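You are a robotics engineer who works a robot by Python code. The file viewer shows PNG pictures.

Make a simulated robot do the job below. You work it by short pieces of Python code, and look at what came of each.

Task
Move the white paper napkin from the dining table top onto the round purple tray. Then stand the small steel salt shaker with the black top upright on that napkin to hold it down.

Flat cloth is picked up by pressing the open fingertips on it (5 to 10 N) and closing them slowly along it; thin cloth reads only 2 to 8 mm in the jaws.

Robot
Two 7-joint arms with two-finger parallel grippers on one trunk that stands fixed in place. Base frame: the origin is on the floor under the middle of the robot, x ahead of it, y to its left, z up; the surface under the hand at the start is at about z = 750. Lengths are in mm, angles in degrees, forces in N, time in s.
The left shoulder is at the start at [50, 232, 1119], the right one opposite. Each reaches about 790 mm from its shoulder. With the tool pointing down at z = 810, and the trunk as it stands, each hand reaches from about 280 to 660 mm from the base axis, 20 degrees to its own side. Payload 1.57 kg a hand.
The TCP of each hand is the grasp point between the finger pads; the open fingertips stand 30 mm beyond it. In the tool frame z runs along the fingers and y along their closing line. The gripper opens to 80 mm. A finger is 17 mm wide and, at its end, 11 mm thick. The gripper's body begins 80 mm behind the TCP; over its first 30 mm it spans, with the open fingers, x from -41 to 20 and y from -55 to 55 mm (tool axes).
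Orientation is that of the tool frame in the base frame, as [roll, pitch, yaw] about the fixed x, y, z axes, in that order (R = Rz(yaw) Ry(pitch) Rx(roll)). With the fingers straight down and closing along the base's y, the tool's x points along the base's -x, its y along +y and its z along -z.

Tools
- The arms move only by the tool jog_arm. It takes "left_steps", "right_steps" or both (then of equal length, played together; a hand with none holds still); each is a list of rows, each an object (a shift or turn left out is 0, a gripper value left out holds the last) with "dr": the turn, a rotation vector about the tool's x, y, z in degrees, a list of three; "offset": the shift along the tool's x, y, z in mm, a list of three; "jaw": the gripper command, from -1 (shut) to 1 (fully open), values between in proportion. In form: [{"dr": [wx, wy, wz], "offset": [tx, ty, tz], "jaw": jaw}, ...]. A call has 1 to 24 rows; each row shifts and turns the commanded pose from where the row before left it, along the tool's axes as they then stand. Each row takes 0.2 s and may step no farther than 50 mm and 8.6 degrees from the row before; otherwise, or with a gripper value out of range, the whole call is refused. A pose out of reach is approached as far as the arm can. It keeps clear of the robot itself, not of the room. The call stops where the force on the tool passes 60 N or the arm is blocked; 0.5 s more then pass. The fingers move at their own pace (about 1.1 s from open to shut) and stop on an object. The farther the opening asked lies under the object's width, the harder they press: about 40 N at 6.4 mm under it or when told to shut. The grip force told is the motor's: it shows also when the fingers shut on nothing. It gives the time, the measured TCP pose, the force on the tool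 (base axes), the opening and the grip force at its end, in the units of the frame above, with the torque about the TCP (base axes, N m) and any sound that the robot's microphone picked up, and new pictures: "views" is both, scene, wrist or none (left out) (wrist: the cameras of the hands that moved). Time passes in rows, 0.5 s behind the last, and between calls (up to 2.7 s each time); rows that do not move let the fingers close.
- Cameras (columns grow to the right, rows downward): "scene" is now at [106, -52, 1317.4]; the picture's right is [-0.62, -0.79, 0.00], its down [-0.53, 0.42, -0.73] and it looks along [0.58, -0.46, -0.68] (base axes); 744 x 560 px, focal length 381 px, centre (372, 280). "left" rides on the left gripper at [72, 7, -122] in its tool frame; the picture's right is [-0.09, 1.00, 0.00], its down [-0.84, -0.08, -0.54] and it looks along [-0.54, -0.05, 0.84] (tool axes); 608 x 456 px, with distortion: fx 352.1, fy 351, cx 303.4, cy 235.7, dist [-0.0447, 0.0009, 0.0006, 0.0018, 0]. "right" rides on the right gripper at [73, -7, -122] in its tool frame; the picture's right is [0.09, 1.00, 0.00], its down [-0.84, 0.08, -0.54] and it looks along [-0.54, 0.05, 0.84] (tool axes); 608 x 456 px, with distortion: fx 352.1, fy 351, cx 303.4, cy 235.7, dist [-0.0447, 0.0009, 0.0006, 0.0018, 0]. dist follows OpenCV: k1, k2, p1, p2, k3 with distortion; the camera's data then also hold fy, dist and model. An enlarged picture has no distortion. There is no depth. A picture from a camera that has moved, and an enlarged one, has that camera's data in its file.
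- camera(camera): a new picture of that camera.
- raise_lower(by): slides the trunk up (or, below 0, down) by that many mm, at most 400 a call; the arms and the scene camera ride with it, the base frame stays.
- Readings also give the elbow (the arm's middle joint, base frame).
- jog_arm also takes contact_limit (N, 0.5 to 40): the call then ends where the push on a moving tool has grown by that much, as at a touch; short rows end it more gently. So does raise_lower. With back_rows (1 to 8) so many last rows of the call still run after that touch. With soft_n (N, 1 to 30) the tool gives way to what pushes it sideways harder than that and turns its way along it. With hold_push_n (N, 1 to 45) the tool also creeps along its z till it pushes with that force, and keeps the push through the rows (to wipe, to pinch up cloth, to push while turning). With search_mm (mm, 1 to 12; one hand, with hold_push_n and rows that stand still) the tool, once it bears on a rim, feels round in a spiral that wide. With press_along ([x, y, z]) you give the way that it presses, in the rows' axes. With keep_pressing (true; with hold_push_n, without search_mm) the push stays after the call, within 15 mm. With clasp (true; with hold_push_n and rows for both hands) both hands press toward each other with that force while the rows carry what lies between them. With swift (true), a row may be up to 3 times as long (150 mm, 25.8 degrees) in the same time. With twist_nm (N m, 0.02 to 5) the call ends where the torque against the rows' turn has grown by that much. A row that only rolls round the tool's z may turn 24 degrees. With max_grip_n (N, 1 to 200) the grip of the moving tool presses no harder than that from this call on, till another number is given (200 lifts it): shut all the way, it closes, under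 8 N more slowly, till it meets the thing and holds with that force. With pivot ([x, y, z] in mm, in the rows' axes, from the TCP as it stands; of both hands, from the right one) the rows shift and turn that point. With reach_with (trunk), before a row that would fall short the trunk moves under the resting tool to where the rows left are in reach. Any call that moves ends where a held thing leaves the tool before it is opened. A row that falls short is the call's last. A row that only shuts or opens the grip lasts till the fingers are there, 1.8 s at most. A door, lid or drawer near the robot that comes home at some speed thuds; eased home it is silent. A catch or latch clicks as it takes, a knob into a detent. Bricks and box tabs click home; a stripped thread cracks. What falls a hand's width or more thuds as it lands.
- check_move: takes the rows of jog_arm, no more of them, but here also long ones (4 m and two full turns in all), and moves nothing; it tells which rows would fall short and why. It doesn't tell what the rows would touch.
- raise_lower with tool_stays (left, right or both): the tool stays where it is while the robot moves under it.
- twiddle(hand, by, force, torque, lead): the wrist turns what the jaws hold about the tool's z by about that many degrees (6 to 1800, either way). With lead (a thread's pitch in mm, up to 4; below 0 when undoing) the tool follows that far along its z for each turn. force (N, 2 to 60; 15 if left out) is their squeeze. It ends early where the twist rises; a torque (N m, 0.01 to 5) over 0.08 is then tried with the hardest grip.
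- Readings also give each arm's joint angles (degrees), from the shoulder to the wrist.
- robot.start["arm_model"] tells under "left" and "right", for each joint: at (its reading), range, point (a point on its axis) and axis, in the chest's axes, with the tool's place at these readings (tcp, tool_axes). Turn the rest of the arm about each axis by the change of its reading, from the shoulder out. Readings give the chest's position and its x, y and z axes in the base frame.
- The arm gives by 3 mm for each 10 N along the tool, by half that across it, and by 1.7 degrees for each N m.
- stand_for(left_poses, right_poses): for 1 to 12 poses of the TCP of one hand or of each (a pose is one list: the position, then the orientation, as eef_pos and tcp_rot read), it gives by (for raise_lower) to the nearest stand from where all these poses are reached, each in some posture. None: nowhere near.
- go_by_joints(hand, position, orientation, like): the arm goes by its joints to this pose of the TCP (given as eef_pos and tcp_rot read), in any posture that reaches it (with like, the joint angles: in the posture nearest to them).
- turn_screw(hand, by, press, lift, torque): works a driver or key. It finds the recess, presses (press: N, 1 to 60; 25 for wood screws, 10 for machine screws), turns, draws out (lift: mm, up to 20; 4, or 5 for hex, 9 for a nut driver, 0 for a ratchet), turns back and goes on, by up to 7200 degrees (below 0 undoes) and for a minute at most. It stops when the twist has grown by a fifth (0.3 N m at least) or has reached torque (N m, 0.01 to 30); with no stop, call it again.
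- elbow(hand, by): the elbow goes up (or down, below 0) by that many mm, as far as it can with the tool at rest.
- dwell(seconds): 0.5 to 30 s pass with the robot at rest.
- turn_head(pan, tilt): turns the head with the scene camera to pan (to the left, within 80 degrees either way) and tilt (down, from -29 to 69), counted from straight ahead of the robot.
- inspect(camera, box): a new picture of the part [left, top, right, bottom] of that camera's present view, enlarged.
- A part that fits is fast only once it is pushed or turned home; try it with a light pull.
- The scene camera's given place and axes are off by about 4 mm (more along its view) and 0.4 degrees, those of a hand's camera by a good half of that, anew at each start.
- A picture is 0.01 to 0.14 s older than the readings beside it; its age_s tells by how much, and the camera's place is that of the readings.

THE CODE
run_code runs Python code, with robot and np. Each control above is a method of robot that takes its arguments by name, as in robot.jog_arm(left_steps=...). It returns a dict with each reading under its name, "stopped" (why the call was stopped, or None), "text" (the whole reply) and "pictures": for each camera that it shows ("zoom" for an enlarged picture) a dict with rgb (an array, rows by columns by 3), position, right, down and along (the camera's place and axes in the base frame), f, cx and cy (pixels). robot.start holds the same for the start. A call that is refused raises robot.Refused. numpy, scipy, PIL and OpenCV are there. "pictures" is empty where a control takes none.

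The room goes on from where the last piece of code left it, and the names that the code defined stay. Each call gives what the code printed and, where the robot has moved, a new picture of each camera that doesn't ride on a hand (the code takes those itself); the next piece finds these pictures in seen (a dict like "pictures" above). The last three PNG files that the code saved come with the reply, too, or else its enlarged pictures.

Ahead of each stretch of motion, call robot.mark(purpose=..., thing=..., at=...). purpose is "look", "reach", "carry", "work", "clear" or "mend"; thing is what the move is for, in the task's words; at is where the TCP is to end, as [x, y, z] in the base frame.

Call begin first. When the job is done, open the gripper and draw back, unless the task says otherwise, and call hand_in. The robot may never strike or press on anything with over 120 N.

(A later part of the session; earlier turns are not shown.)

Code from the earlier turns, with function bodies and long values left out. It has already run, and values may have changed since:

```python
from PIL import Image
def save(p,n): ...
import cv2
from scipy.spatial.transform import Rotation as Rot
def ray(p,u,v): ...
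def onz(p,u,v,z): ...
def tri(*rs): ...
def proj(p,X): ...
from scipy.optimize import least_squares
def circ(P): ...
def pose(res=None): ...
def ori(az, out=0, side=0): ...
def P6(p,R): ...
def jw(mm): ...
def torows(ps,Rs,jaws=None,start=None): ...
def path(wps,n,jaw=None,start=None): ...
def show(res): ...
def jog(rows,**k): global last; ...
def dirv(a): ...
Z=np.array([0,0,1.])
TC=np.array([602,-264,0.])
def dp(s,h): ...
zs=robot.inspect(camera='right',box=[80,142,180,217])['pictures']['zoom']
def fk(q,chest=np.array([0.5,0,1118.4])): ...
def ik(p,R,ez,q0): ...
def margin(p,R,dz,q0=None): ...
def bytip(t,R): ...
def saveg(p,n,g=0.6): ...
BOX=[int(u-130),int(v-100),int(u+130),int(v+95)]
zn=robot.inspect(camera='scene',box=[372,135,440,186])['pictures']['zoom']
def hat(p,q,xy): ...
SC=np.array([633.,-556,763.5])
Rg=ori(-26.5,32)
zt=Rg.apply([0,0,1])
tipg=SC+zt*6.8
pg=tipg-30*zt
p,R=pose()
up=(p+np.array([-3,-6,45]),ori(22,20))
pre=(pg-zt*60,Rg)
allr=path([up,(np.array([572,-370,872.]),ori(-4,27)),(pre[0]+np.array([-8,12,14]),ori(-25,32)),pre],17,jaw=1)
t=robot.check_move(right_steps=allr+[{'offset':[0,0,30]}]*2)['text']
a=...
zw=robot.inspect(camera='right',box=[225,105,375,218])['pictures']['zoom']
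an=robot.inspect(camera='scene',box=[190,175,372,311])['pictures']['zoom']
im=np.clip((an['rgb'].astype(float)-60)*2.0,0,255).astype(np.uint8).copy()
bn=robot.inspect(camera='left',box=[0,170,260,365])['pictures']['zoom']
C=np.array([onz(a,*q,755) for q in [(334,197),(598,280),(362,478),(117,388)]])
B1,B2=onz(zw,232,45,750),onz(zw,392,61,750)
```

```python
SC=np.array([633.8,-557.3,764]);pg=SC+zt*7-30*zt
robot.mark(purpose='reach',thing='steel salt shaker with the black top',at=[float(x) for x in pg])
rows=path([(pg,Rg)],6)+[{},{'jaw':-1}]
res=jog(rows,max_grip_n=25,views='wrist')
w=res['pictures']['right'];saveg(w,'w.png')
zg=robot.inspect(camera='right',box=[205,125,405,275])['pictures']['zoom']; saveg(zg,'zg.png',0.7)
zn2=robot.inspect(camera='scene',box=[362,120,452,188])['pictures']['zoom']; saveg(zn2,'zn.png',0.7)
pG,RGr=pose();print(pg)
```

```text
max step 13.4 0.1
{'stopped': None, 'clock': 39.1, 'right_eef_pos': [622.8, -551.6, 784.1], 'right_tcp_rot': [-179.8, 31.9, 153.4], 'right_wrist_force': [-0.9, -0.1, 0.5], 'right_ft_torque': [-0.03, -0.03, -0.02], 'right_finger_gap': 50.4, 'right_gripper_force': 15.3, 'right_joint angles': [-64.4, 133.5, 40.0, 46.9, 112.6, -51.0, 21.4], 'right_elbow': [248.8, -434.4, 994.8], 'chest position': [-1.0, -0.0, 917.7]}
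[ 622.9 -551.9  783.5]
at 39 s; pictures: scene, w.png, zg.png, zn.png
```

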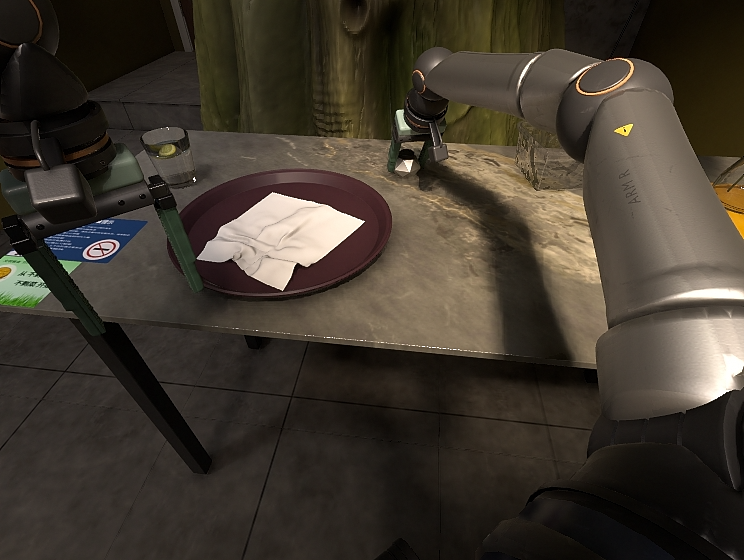

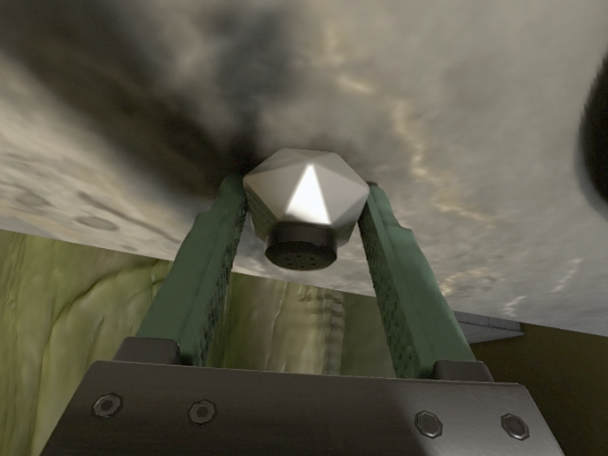

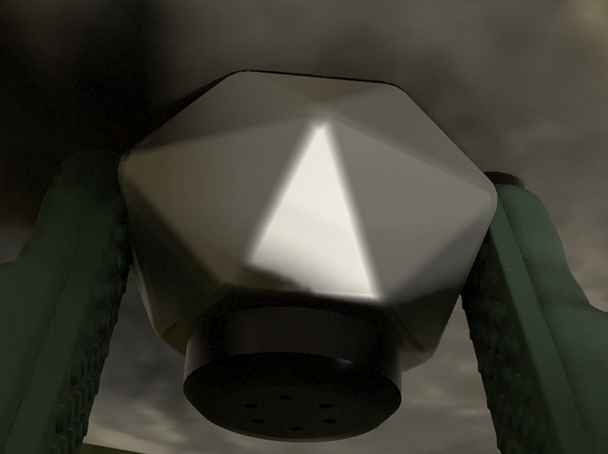

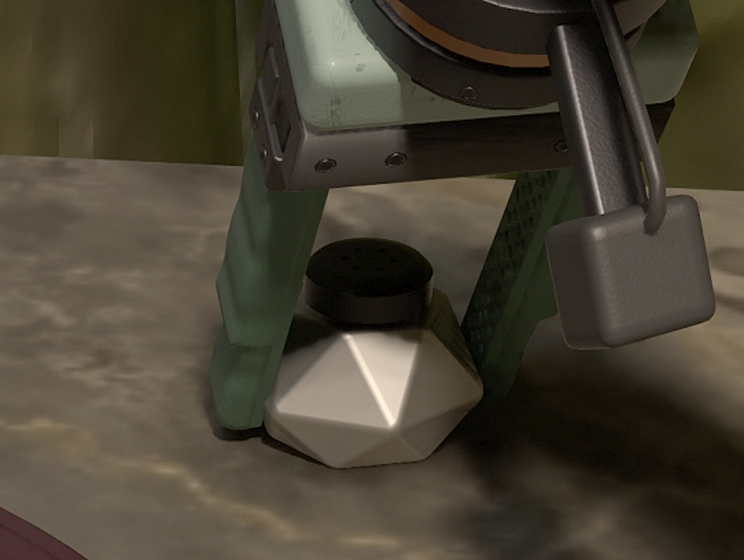

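```python
off=RGr.inv().apply(np.array([SC[0],SC[1],750])-pG)  # shaker's base centre in the tool frame
def bybase(b,yaw): 
    Q=Rot.from_euler('z',yaw,degrees=True)*RGr;return (np.array(b,float)-Q.apply(off),Q)
PL=[591,-269]
fin=bybase([*PL,754],20)
robot.mark(purpose='carry',thing='steel salt shaker with the black top',at=[float(x) for x in fin[0]])
rows=path([bybase([631,-553,790],1),bybase([615,-450,825],8),bybase([595,-300,812],18),bybase([*PL,775],20)],17)
t=robot.check_move(right_steps=rows+[{'offset':[float(x) for x in fin[1].inv().apply([0,0,-24])]}])['text'];print(t)
if t.startswith('every row'):
    res=jog(rows,views='wrist')
    w=res['pictures']['right'];saveg(w,'w.png',0.9)
    zg2=robot.inspect(camera='right',box=[205,125,405,275])['pictures']['zoom']; saveg(zg2,'zg.png',0.7)
    a=robot.inspect(camera='scene',box=BOX)['pictures']['zoom']; saveg(a,'a.png',0.8)
```

```text
max step 34.0 2.0
every row is in reach
{'stopped': 'stopped in row 8 (right hand): the held thing left the tool; the commanded pose is now the measured one', 'clock': 41.7, 'right_eef_pos': [603.8, -456.1, 859.7], 'right_tcp_rot': [180.0, 31.8, 161.0], 'right_wrist_force': [-0.6, 0.0, 1.1], 'right_ft_torque': [0.03, -0.01, -0.01], 'right_finger_gap': 14.6, 'right_gripper_force': 0.1, 'right_joint angles': [-47.0, 133.2, 37.9, 68.5, 106.4, -57.2, 31.5], 'right_elbow': [214.6, -438.5, 1047.0], 'chest position': [-1.0, -0.0, 917.7]}
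at 42 s; pictures: scene, w.png, zg.png, a.png
```

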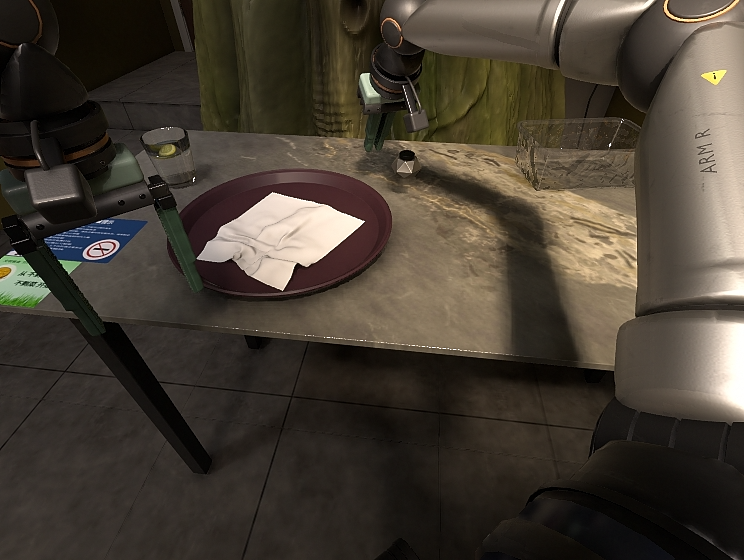

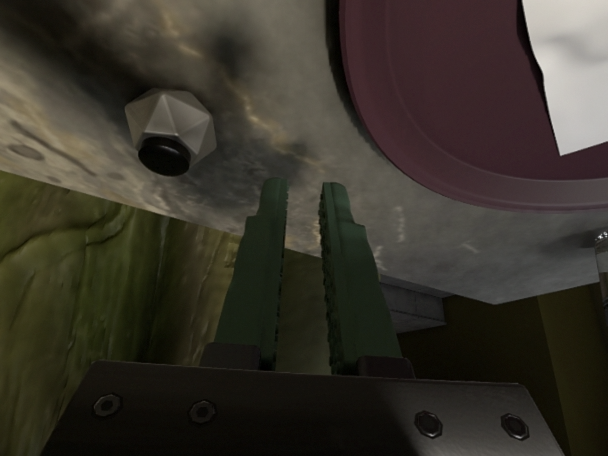

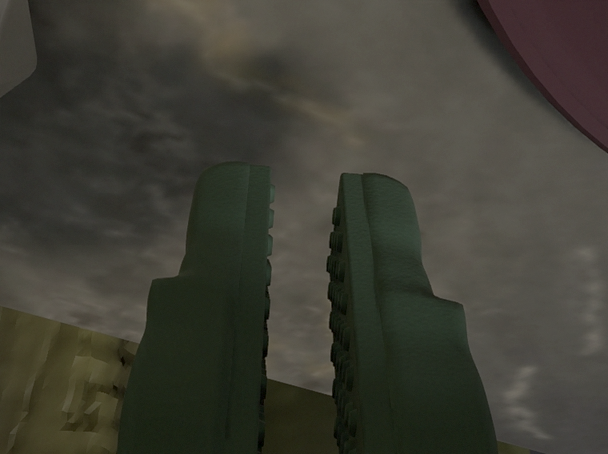

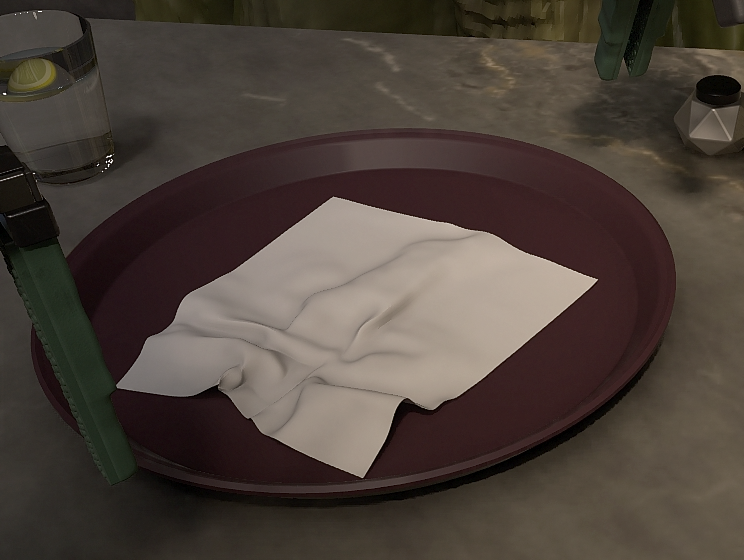

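```python
print(res['text'][-300:])
p,R=pose()
zw2=robot.inspect(camera='right',box=[100,78,240,183])['pictures']['zoom']; saveg(zw2,'zw.png',0.6)
zn3=robot.inspect(camera='scene',box=[350,120,440,188])['pictures']['zoom']; saveg(zn3,'zn.png',0.55)
for y in (-8.3,8.3):
    print('tip corner predicted',[proj(zg2,p+R.apply([8.5,y,zz])) for zz in (30,28,26)])
for y in (-26.2,26.2):
    print('grasp tip predicted',[proj(zg,pG+RGr.apply([8.5,y,zz])) for zz in (30,28,26)])
# model fit: ring index, angle offset from the belt vertex that faces the robot
obs=[(zg,[(0,30,(238,70)),(0,-30,(398,84)),(1,60,(122,158)),(1,0,(322,108)),(1,-60,(496,190)),(2,30,(243,283)),(2,-30,(383,298)),(3,0,(290,417))]),
(zw,[(0,30,(232,45)),(0,-30,(392,61)),(1,60,(113,133)),(1,0,(314,80)),(1,-60,(490,170)),(2,30,(227,252)),(2,-30,(372,266)),(3,0,(283,390))]),
(zs,[(1,120,(128,245)),(1,60,(146,92)),(1,0,(334,66)),(1,-60,(495,208)),(1,-120,(470,361)),(2,30,(210,173)),(2,-30,(343,216)),(3,0,(235,319))]),
(zn,[(0,30,(456,457)),(0,-30,(335,467)),(1,60,(531,362)),(1,0,(410,413)),(1,-60,(255,389)),(1,-120,(211,323)),(2,30,(452,281)),(2,-30,(349,290)),(3,0,(380,189))])]
def f(x):
    rr=[x[0],x[1],x[2],0];hh=[0,x[3],x[4],x[5]];o=[]
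    for i,(pic,L) in enumerate(obs):
        cx,cy,yaw=x[6+3*i:9+3*i]
        for k,ang,q in L:o+=list(proj(pic,np.array([cx,cy,750+hh[k]])+rr[k]*dirv(yaw+ang))-q)
    return o
s=least_squares(f,[23,30,19,14,33,43]+[633,-556,153.5]*4);print(s.x,np.abs(s.fun).max());MS=s.x[:6]
```

```text
150.0, -200.0]
trunk travel left (down, up): [-86.0, 356.0]
chest position: [-1.0, -0.0, 917.7]
chest axes: [[1.0, 0.0, 0.0], [0.0, 1.0, -0.0001], [0.0, 0.0001, 1.0]]
head pan, tilt: [-38.3, 42.7]
stopped in row 8 (right hand): the held thing left the tool; the commanded pose is now the measured one
tip corner predicted [array([248.8, 152.9]), array([248.3, 158.2]), array([247.7, 163.6])]
tip corner predicted [array([357.8, 162.4]), array([358.4, 167.8]), array([359. , 173.3])]
grasp tip predicted [array([142.2, 143.4]), array([140.5, 148.5]), array([138.8, 153.8])]
grasp tip predicted [array([481.3, 172.6]), array([483.2, 178. ]), array([485.1, 183.5])]
[  22.9   30.6   19.1   14.2   33.    44.1  635.  -558.5  153.1  634.7
 -558.3  153.   633.  -555.9  152.4  630.2 -552.2  153.6] 7.692789011946132
at 42 s; pictures: zw.png, zn.png
```

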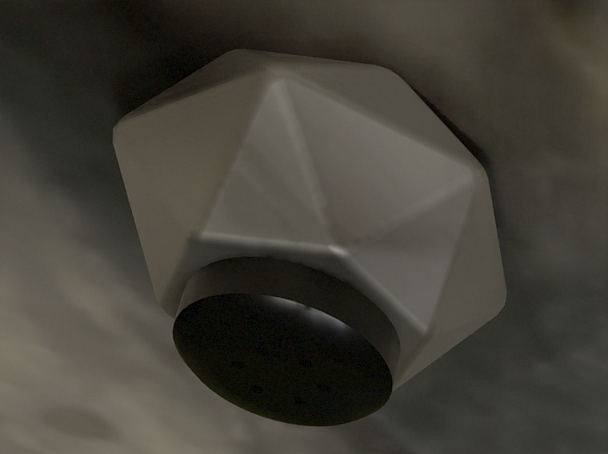

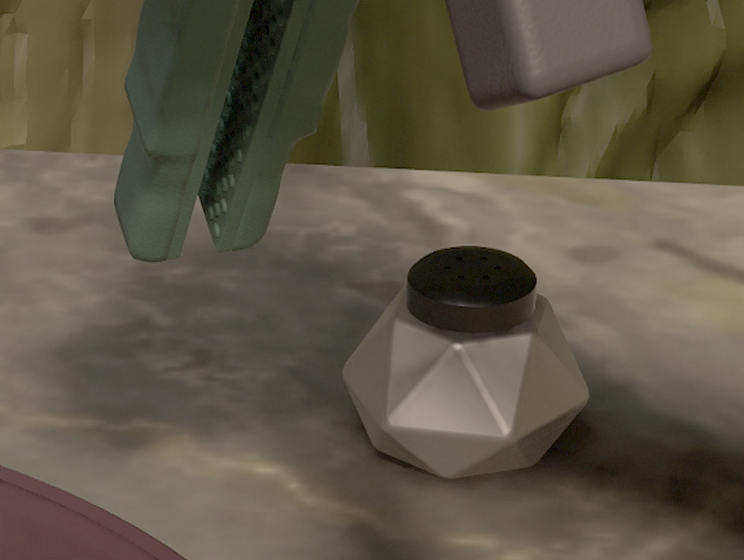

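```python
def fit(pic,L,x0=(633,-556,131),zb=750):
    rr=[*MS[:3],0];hh=[0,*MS[3:6]]
    def f(x): return np.concatenate([proj(pic,np.array([x[0],x[1],zb+hh[k]])+rr[k]*dirv(x[2]+ang))-q for k,ang,q in L])
    s=least_squares(f,x0);return s.x,np.abs(s.fun).max()
print(fit(zw2,[(0,30,(232,48)),(0,-30,(392,67)),(1,60,(112,128)),(1,0,(277,72)),(1,-60,(482,168)),(1,-120,(506,307)),(2,30,(198,237)),(2,-30,(342,250)),(2,-90,(428,335)),(3,0,(282,376))],(633,-556,170)))
print(fit(zn3,[(0,30,(535,465)),(0,-30,(447,478)),(0,-90,(375,449)),(1,60,(590,397)),(1,0,(507,436)),(1,-60,(388,427)),(1,-120,(342,374)),(2,-30,(459,345)),(3,0,(472,268))],(633,-556,170)))
for az in (-49,0,11):
    print(az,[(out,margin(*bytip([636,-556,756],ori(az,out)),-200)[0]) for out in (30,34,38,42)])
```

```text
(array([ 632.3, -556.9,  159.1]), np.float64(4.513625341593411))
(array([ 627.9, -551.4,  159.3]), np.float64(4.932997822450716))
-49 [(30, 0.5), (34, 3.4), (38, 5.3), (42, 6.7)]
0 [(30, -0.5), (34, 4.3), (38, 7.6), (42, 9.9)]
11 [(30, None), (34, -4.9), (38, -0.8), (42, 1.3)]
at 42 s; pictures: none, as the robot has not moved
```

```python
Rg=ori(-21,35);zt=Rg.apply([0,0,1]);SC=np.array([629.7,-555.8,764.2])
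dd=(764.2-750.5-8.5*np.sin(np.radians(35)))/np.cos(np.radians(35))
pg=SC+dirv(-21)*1.5+zt*(dd-30);print(pg,dd,margin(pg,Rg,-200)[0])
robot.mark(purpose='mend',thing='steel salt shaker with the black top',at=[float(x) for x in pg])
rows=path([(pg-zt*72+np.array([8,16,0]),ori(-20.5,34)),(pg-zt*42+Z*3,Rg),(pg+Z*3,Rg)],12,jaw=1)
dn=[{'offset':[float(x) for x in Rg.inv().apply([0,0,-1.2])]}]*6
t=robot.check_move(right_steps=rows+dn)['text'];print(t)
if t.startswith('every row'):
    res=jog(rows)
    if res['stopped'] is None: res=jog(dn,contact_limit=2)
    p,R=pose();print(p+R.apply([8.5,0,30]))
    zg=robot.inspect(camera='right',box=[185,110,425,290])['pictures']['zoom']; saveg(zg,'zg.png',0.6)
    zn2=robot.inspect(camera='scene',box=[362,120,452,188])['pictures']['zoom']; saveg(zn2,'zn.png',0.6)
```

```text
[ 620.8 -552.4  779.9] 10.77284779124947 9.7
max step 18.1 0.7
every row is in reach
{'stopped': None, 'clock': 44.7, 'right_eef_pos': [621.6, -549.7, 782.3], 'right_tcp_rot': [179.9, 35.0, 159.1], 'right_wrist_force': [0.7, -1.2, -0.4], 'right_ft_torque': [0.0, -0.04, 0.01], 'right_finger_gap': 80.0, 'right_gripper_force': 0.0, 'right_joint angles': [-62.6, 129.3, 40.4, 52.8, 110.8, -45.8, 17.3], 'right_elbow': [233.9, -453.7, 992.3], 'chest position': [-0.9, -0.0, 917.7]}
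{'stopped': "stopped in row 5 (right hand): the force on the tool changed by as much as was asked; the commanded pose now lies on the row's line, as far along as the tool got", 'clock': 46.2, 'right_eef_pos': [620.5, -550.9, 779.7], 'right_tcp_rot': [180.0, 35.0, 159.1], 'right_wrist_force': [-0.1, -0.2, 0.6], 'right_ft_torque': [-0.05, 0.02, 0.01], 'right_finger_gap': 80.0, 'right_gripper_force': 0.1, 'right_joint angles': [-62.8, 129.2, 40.3, 53.0, 110.6, -45.4, 17.6], 'right_elbow': [233.1, -450.9, 994.7], 'chest position': [-1.0, -0.0, 917.6]}
[ 630.1 -554.6  750.3]
at 46 s; pictures: scene, zg.png, zn.png
```

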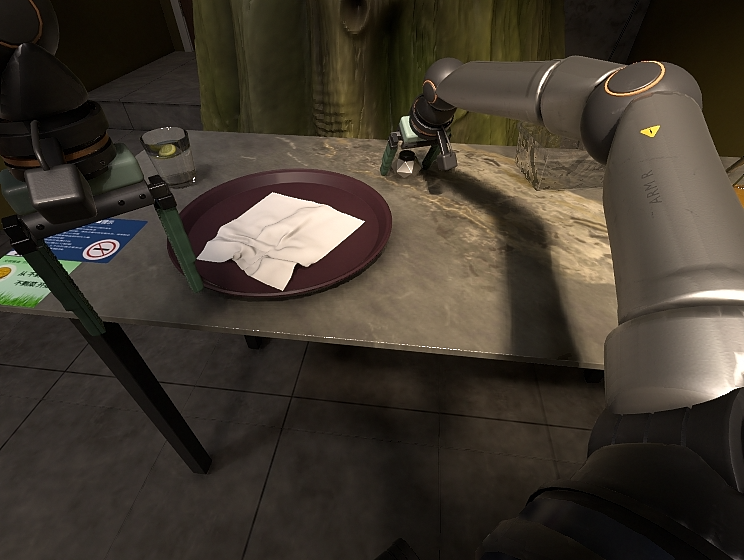

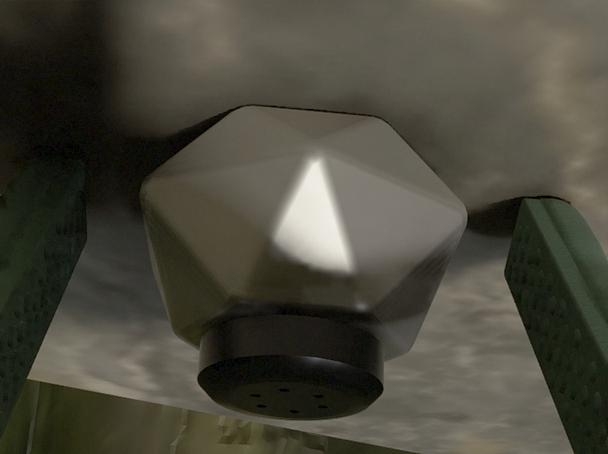

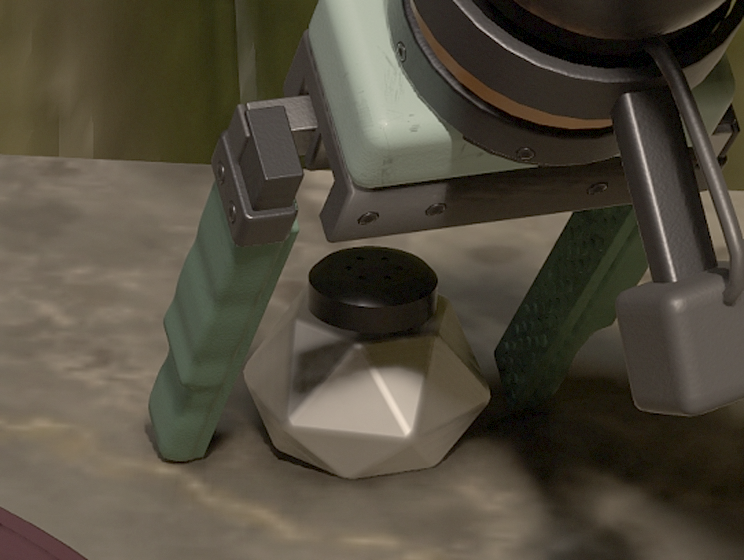

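```python
p,R=pose()
upv=lambda d:[float(x) for x in R.inv().apply([0,0,d])]
res=jog([{'offset':upv(0.5),'jaw':-1},{'jaw':-1},{},{},{},{}],max_grip_n=28)
pG,RGr=pose()
zg=robot.inspect(camera='right',box=[205,125,405,275])['pictures']['zoom']; saveg(zg,'zg.png',0.6)
g0=res['right_finger_gap']
if 47<g0<57 and res['right_gripper_force']>10:
    robot.mark(purpose='carry',thing='steel salt shaker with the black top',at=[582,-268,784])
    res=jog([{'offset':upv(d)} for d in (1.5,3,4,4,2.5)])
    zg2=robot.inspect(camera='right',box=[205,125,405,275])['pictures']['zoom']; saveg(zg2,'zg2.png',0.6)
zn2=robot.inspect(camera='scene',box=[362,120,452,188])['pictures']['zoom']; saveg(zn2,'zn.png',0.6)
```

```text
{'stopped': None, 'clock': 48.4, 'right_eef_pos': [620.5, -551.1, 779.7], 'right_tcp_rot': [180.0, 35.0, 159.1], 'right_wrist_force': [0.8, 0.3, 0.1], 'right_ft_torque': [-0.01, 0.02, -0.01], 'right_finger_gap': 52.2, 'right_gripper_force': 26.5, 'right_joint angles': [-62.8, 129.2, 40.3, 53.0, 110.6, -45.4, 17.5], 'right_elbow': [230.5, -452.7, 992.3], 'chest position': [-1.0, -0.0, 917.7]}
{'stopped': None, 'clock': 49.8, 'right_eef_pos': [622.2, -552.2, 794.2], 'right_tcp_rot': [179.9, 35.0, 159.1], 'right_wrist_force': [0.8, -0.6, -0.3], 'right_ft_torque': [-0.01, 0.0, 0.01], 'right_finger_gap': 52.2, 'right_gripper_force': 27.0, 'right_joint angles': [-61.3, 129.6, 40.7, 52.3, 110.9, -47.5, 16.8], 'right_elbow': [232.1, -452.4, 1000.5], 'chest position': [-1.0, -0.0, 917.7]}
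at 50 s; pictures: scene, zg.png, zg2.png, zn.png
```

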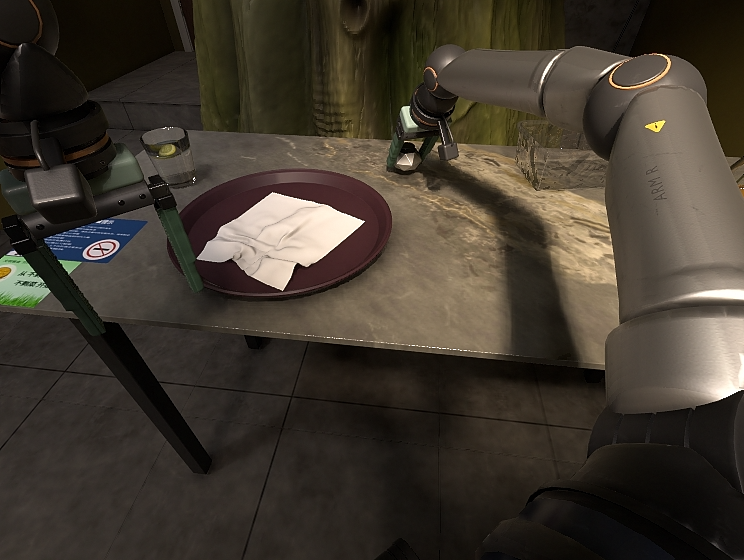

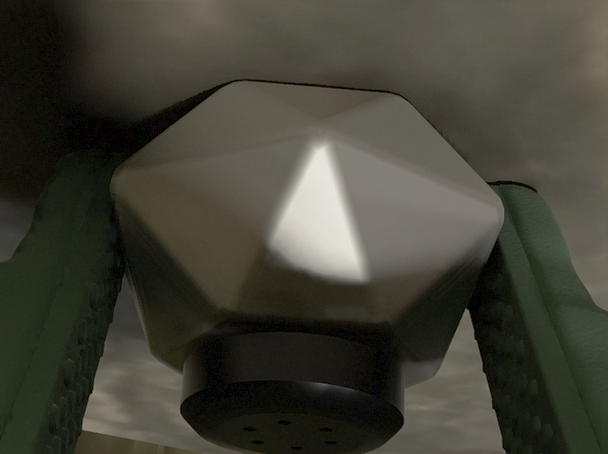

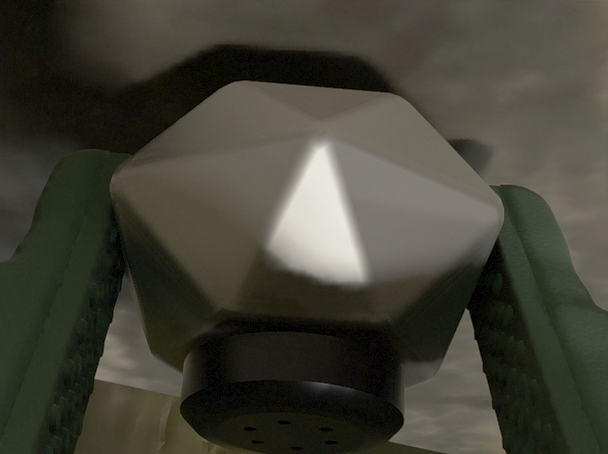

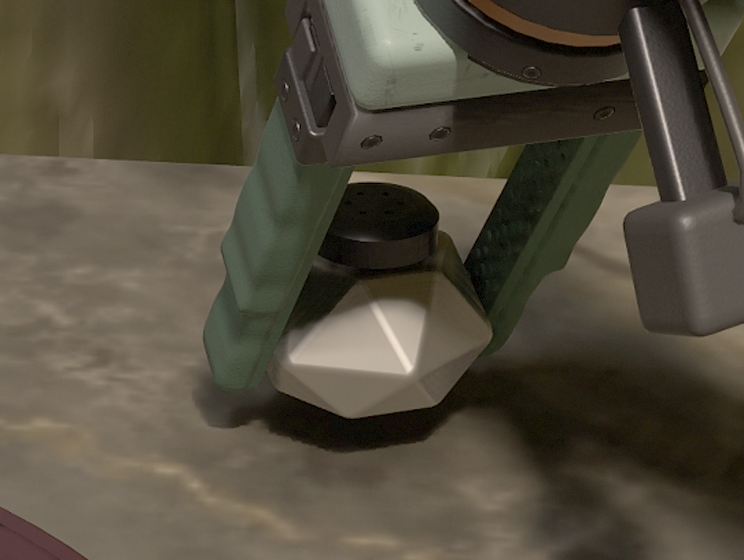

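```python
off=RGr.inv().apply(np.array([629.7,-555,750])-pG)
PL=[589,-271]
fin=bybase([*PL,754],16)
robot.mark(purpose='carry',thing='steel salt shaker with the black top',at=[float(x) for x in fin[0]])
rows=path([bybase([626,-525,792],2),bybase([612,-435,806],7),bybase([594,-305,797],14),bybase([*PL,772],16)],16)
t=robot.check_move(right_steps=rows+[{'offset':[float(x) for x in fin[1].inv().apply([0,0,-22])]}])['text'];print(t)
if t.startswith('every row'):
    res=jog(rows,views='wrist')
    w=res['pictures']['right'];saveg(w,'w.png',0.9)
    zg2=robot.inspect(camera='right',box=[205,125,405,275])['pictures']['zoom']; saveg(zg2,'zg.png',0.7)
    a=robot.inspect(camera='scene',box=BOX)['pictures']['zoom']; saveg(a,'a.png',0.8)
```

```text
max step 28.6 1.5
every row is in reach
{'stopped': None, 'clock': 53.3, 'right_eef_pos': [577.7, -268.3, 801.8], 'right_tcp_rot': [-179.9, 35.0, 175.0], 'right_wrist_force': [0.2, -0.1, -0.8], 'right_ft_torque': [-0.01, 0.01, 0.01], 'right_finger_gap': 52.2, 'right_gripper_force': 25.9, 'right_joint angles': [-47.6, 140.5, 39.9, 97.2, 88.7, -46.9, 60.3], 'right_elbow': [238.4, -407.4, 1066.1], 'chest position': [-0.9, -0.0, 917.3]}
at 53 s; pictures: scene, w.png, zg.png, a.png
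```

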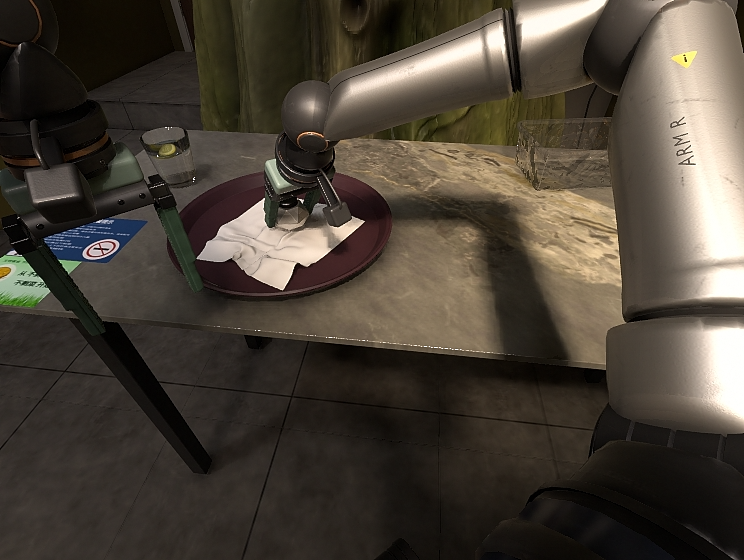

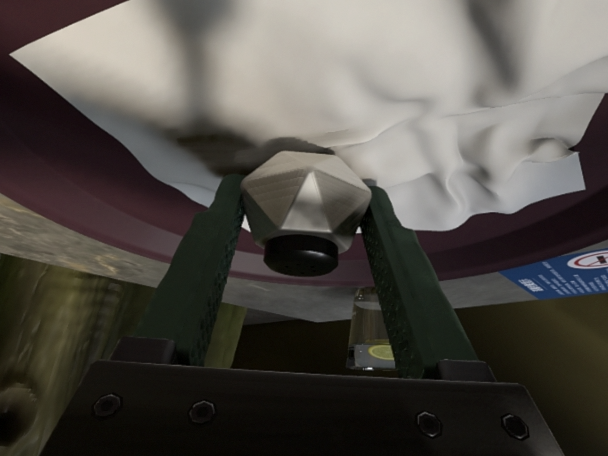

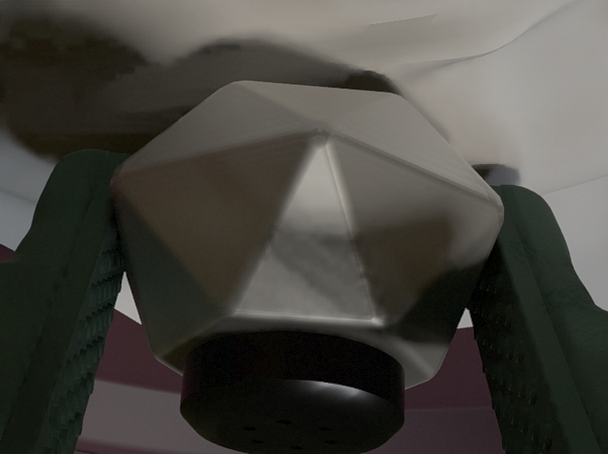

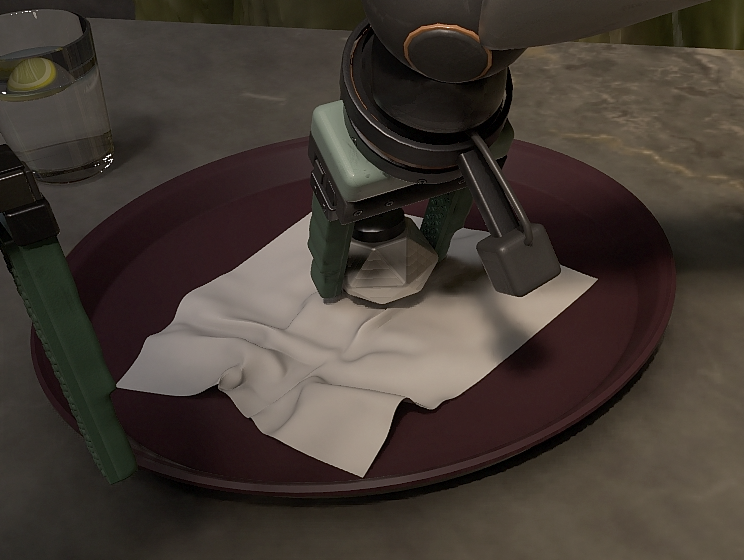

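```python
p,R=pose()
robot.mark(purpose='carry',thing='steel salt shaker with the black top',at=[float(p[0]),float(p[1]),783.5])
res=jog([{'offset':upv(-d)} for d in [3,4,4,3]+[1.2]*8],contact_limit=2.5,views='wrist')
w=res['pictures']['right'];saveg(w,'w.png',0.9)
zg2=robot.inspect(camera='right',box=[205,125,405,275])['pictures']['zoom']; saveg(zg2,'zg.png',0.7)
a=robot.inspect(camera='scene',box=BOX)['pictures']['zoom']; saveg(a,'a.png',0.8)
p,R=pose();print(p+R.apply(off))
```

```text
{'stopped': "stopped in row 10 (right hand): the force on the tool changed by as much as was asked; the commanded pose now lies on the row's line, as far along as the tool got", 'clock': 55.7, 'right_eef_pos': [578.8, -270.0, 783.5], 'right_tcp_rot': [180.0, 35.0, 175.0], 'right_wrist_force': [0.6, 0.0, 1.2], 'right_ft_torque': [0.0, 0.0, -0.01], 'right_finger_gap': 52.2, 'right_gripper_force': 25.9, 'right_joint angles': [-49.3, 140.8, 38.9, 97.6, 86.2, -44.9, 62.6], 'right_elbow': [238.7, -410.7, 1059.1], 'chest position': [-1.0, -0.0, 917.3]}
[ 588.7 -271.2  753.8]
at 56 s; pictures: scene, w.png, zg.png, a.png
```

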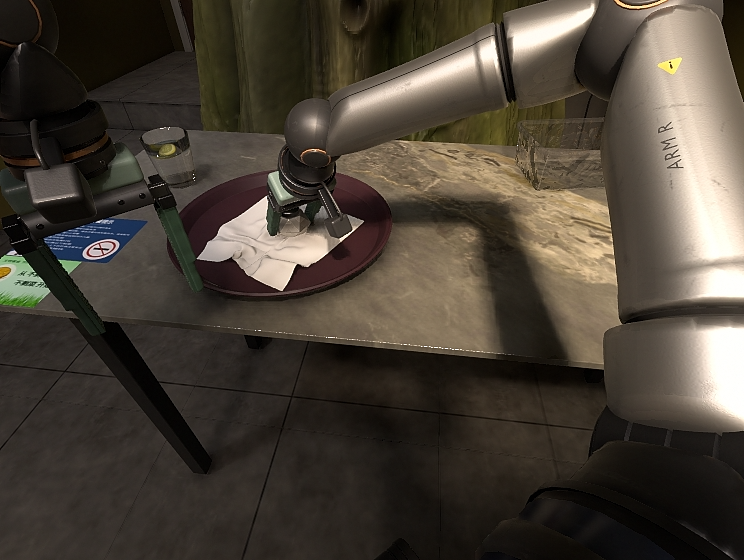

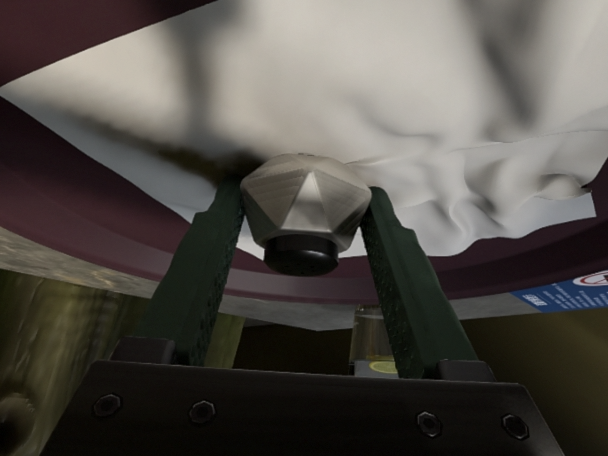

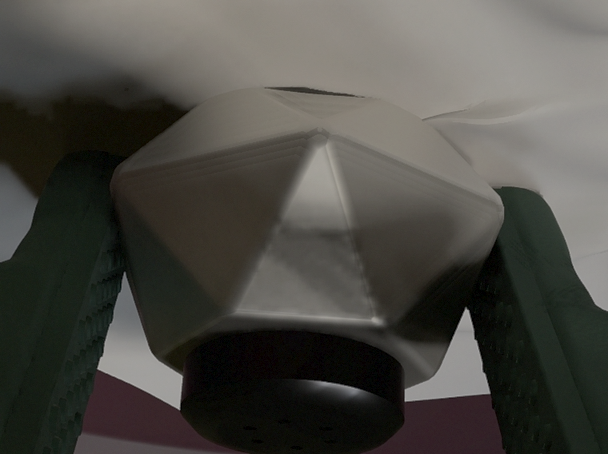

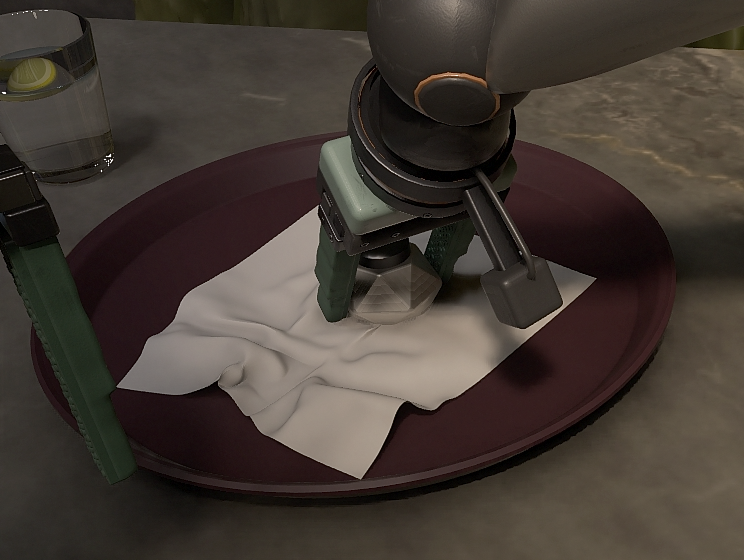

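```python
p,R=pose();zt=R.apply([0,0,1])
endp=np.array([505,-335,925.])
robot.mark(purpose='clear',thing='steel salt shaker with the black top',at=[float(x) for x in endp])
rows=[{'jaw':jw(58),'offset':upv(0.5)},{'jaw':jw(65),'offset':upv(0.5)},{'jaw':jw(68)},{}]
r2=path([(p-zt*55+Z*15,R),(endp,ori(-10,33))],10,start=(p+Z,R))
for x in r2[3:]: x['jaw']=1
t=robot.check_move(right_steps=rows+r2)['text'];print(t)
if t.startswith('every row'):
    res=jog(rows+r2,views='wrist');print(res['text'][-200:])
    w=res['pictures']['right'];saveg(w,'w.png',0.9)
    a=robot.inspect(camera='scene',box=BOX)['pictures']['zoom']; saveg(a,'a.png',0.8)
    zf=robot.inspect(camera='scene',box=[245,190,335,258])['pictures']['zoom']; saveg(zf,'zf.png',1)
```

```text
max step 25.0 1.2
every row is in reach
{'stopped': None, 'clock': 59.6, 'right_eef_pos': [505.9, -333.8, 925.5], 'right_tcp_rot': [-179.9, 32.8, 170.1], 'right_wrist_force': [0.5, 0.0, -0.2], 'right_ft_torque': [-0.01, -0.02, 0.02], 'right_finger_gap': 80.2, 'right_gripper_force': 0.1, 'right_joint angles': [-27.8, 126.5, 44.1, 101.3, 99.5, -70.0, 47.7], 'right_elbow': [148.3, -462.1, 1076.9], 'chest position': [-1.0, -0.0, 917.6]}
l's z of: [130.0, -220.0]
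trunk travel left (down, up): [-86.0, 357.0]
chest position: [-1.0, -0.0, 917.6]
chest axes: [[1.0, 0.0, 0.0], [0.0, 1.0, 0.0], [0.0, 0.0, 1.0]]
head pan, tilt: [-38.3, 42.7]
at 60 s; pictures: scene, w.png, a.png, zf.png
```

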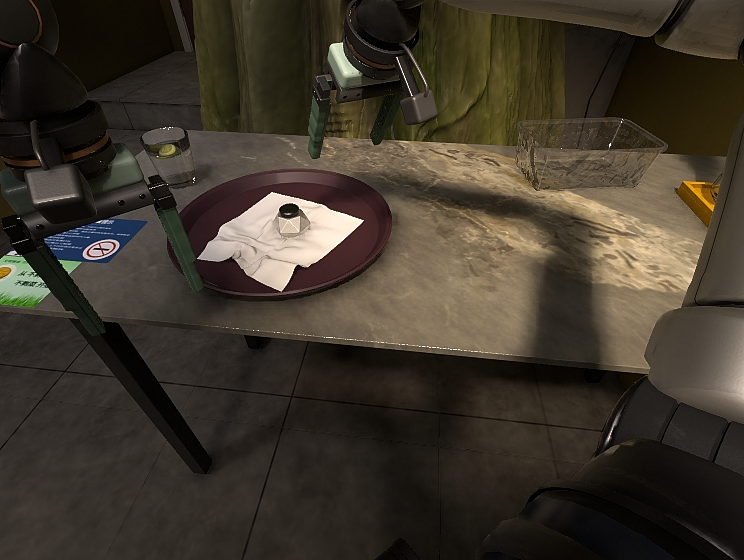

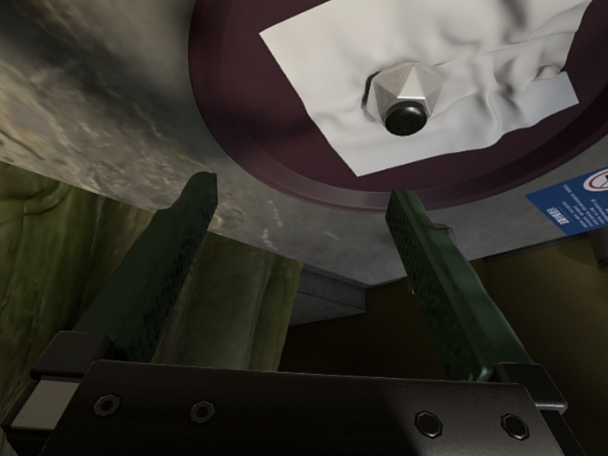

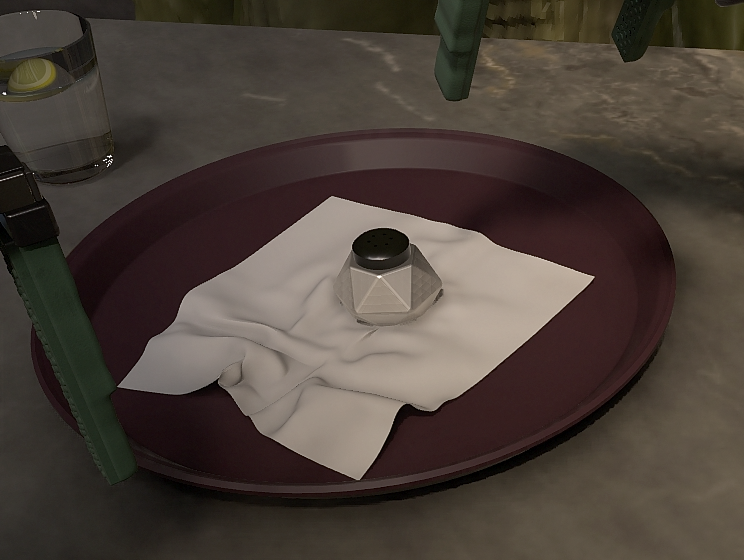

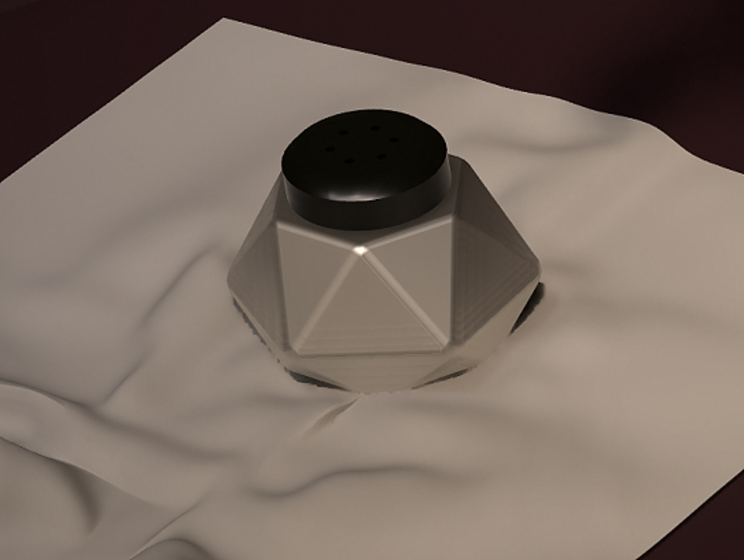

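```python
L=[(1,60,(543,272)),(1,0,(447,351)),(1,-60,(290,353)),(1,-120,(226,279)),(2,90,(467,158)),(2,30,(454,215)),(2,-30,(360,249)),(2,-90,(276,221)),(3,0,(362,144))]
rr=[*MS[:3],0];hh=[0,*MS[3:6]]
def f(x):
    T=Rot.from_rotvec([x[3],x[4],0],degrees=True)
    return np.concatenate([proj(zf,np.array([x[0],x[1],754])+T.apply(Z*hh[k]+rr[k]*dirv(x[2]+ang)))-q for k,ang,q in L])
s=least_squares(f,[589,-271,175,0,0]);print('x,y,yaw,tilts',s.x,np.abs(s.fun).max())
C=np.array([onz(a,*q,754) for q in [(331,196),(595,277),(359,480),(118,387)]]);print(C.mean(0),np.linalg.norm((C-TC)[:,:2],axis=1))
```

```text
x,y,yaw,tilts [ 588.  -267.7  173.8   -0.     0.3] 4.658444503194801
[ 586.5 -244.6  754. ] [123.8 128.7 151.6 145.1]
at 60 s; pictures: none, as the robot has not moved
```

Request:
hand_in()

```text
Handed in.
```

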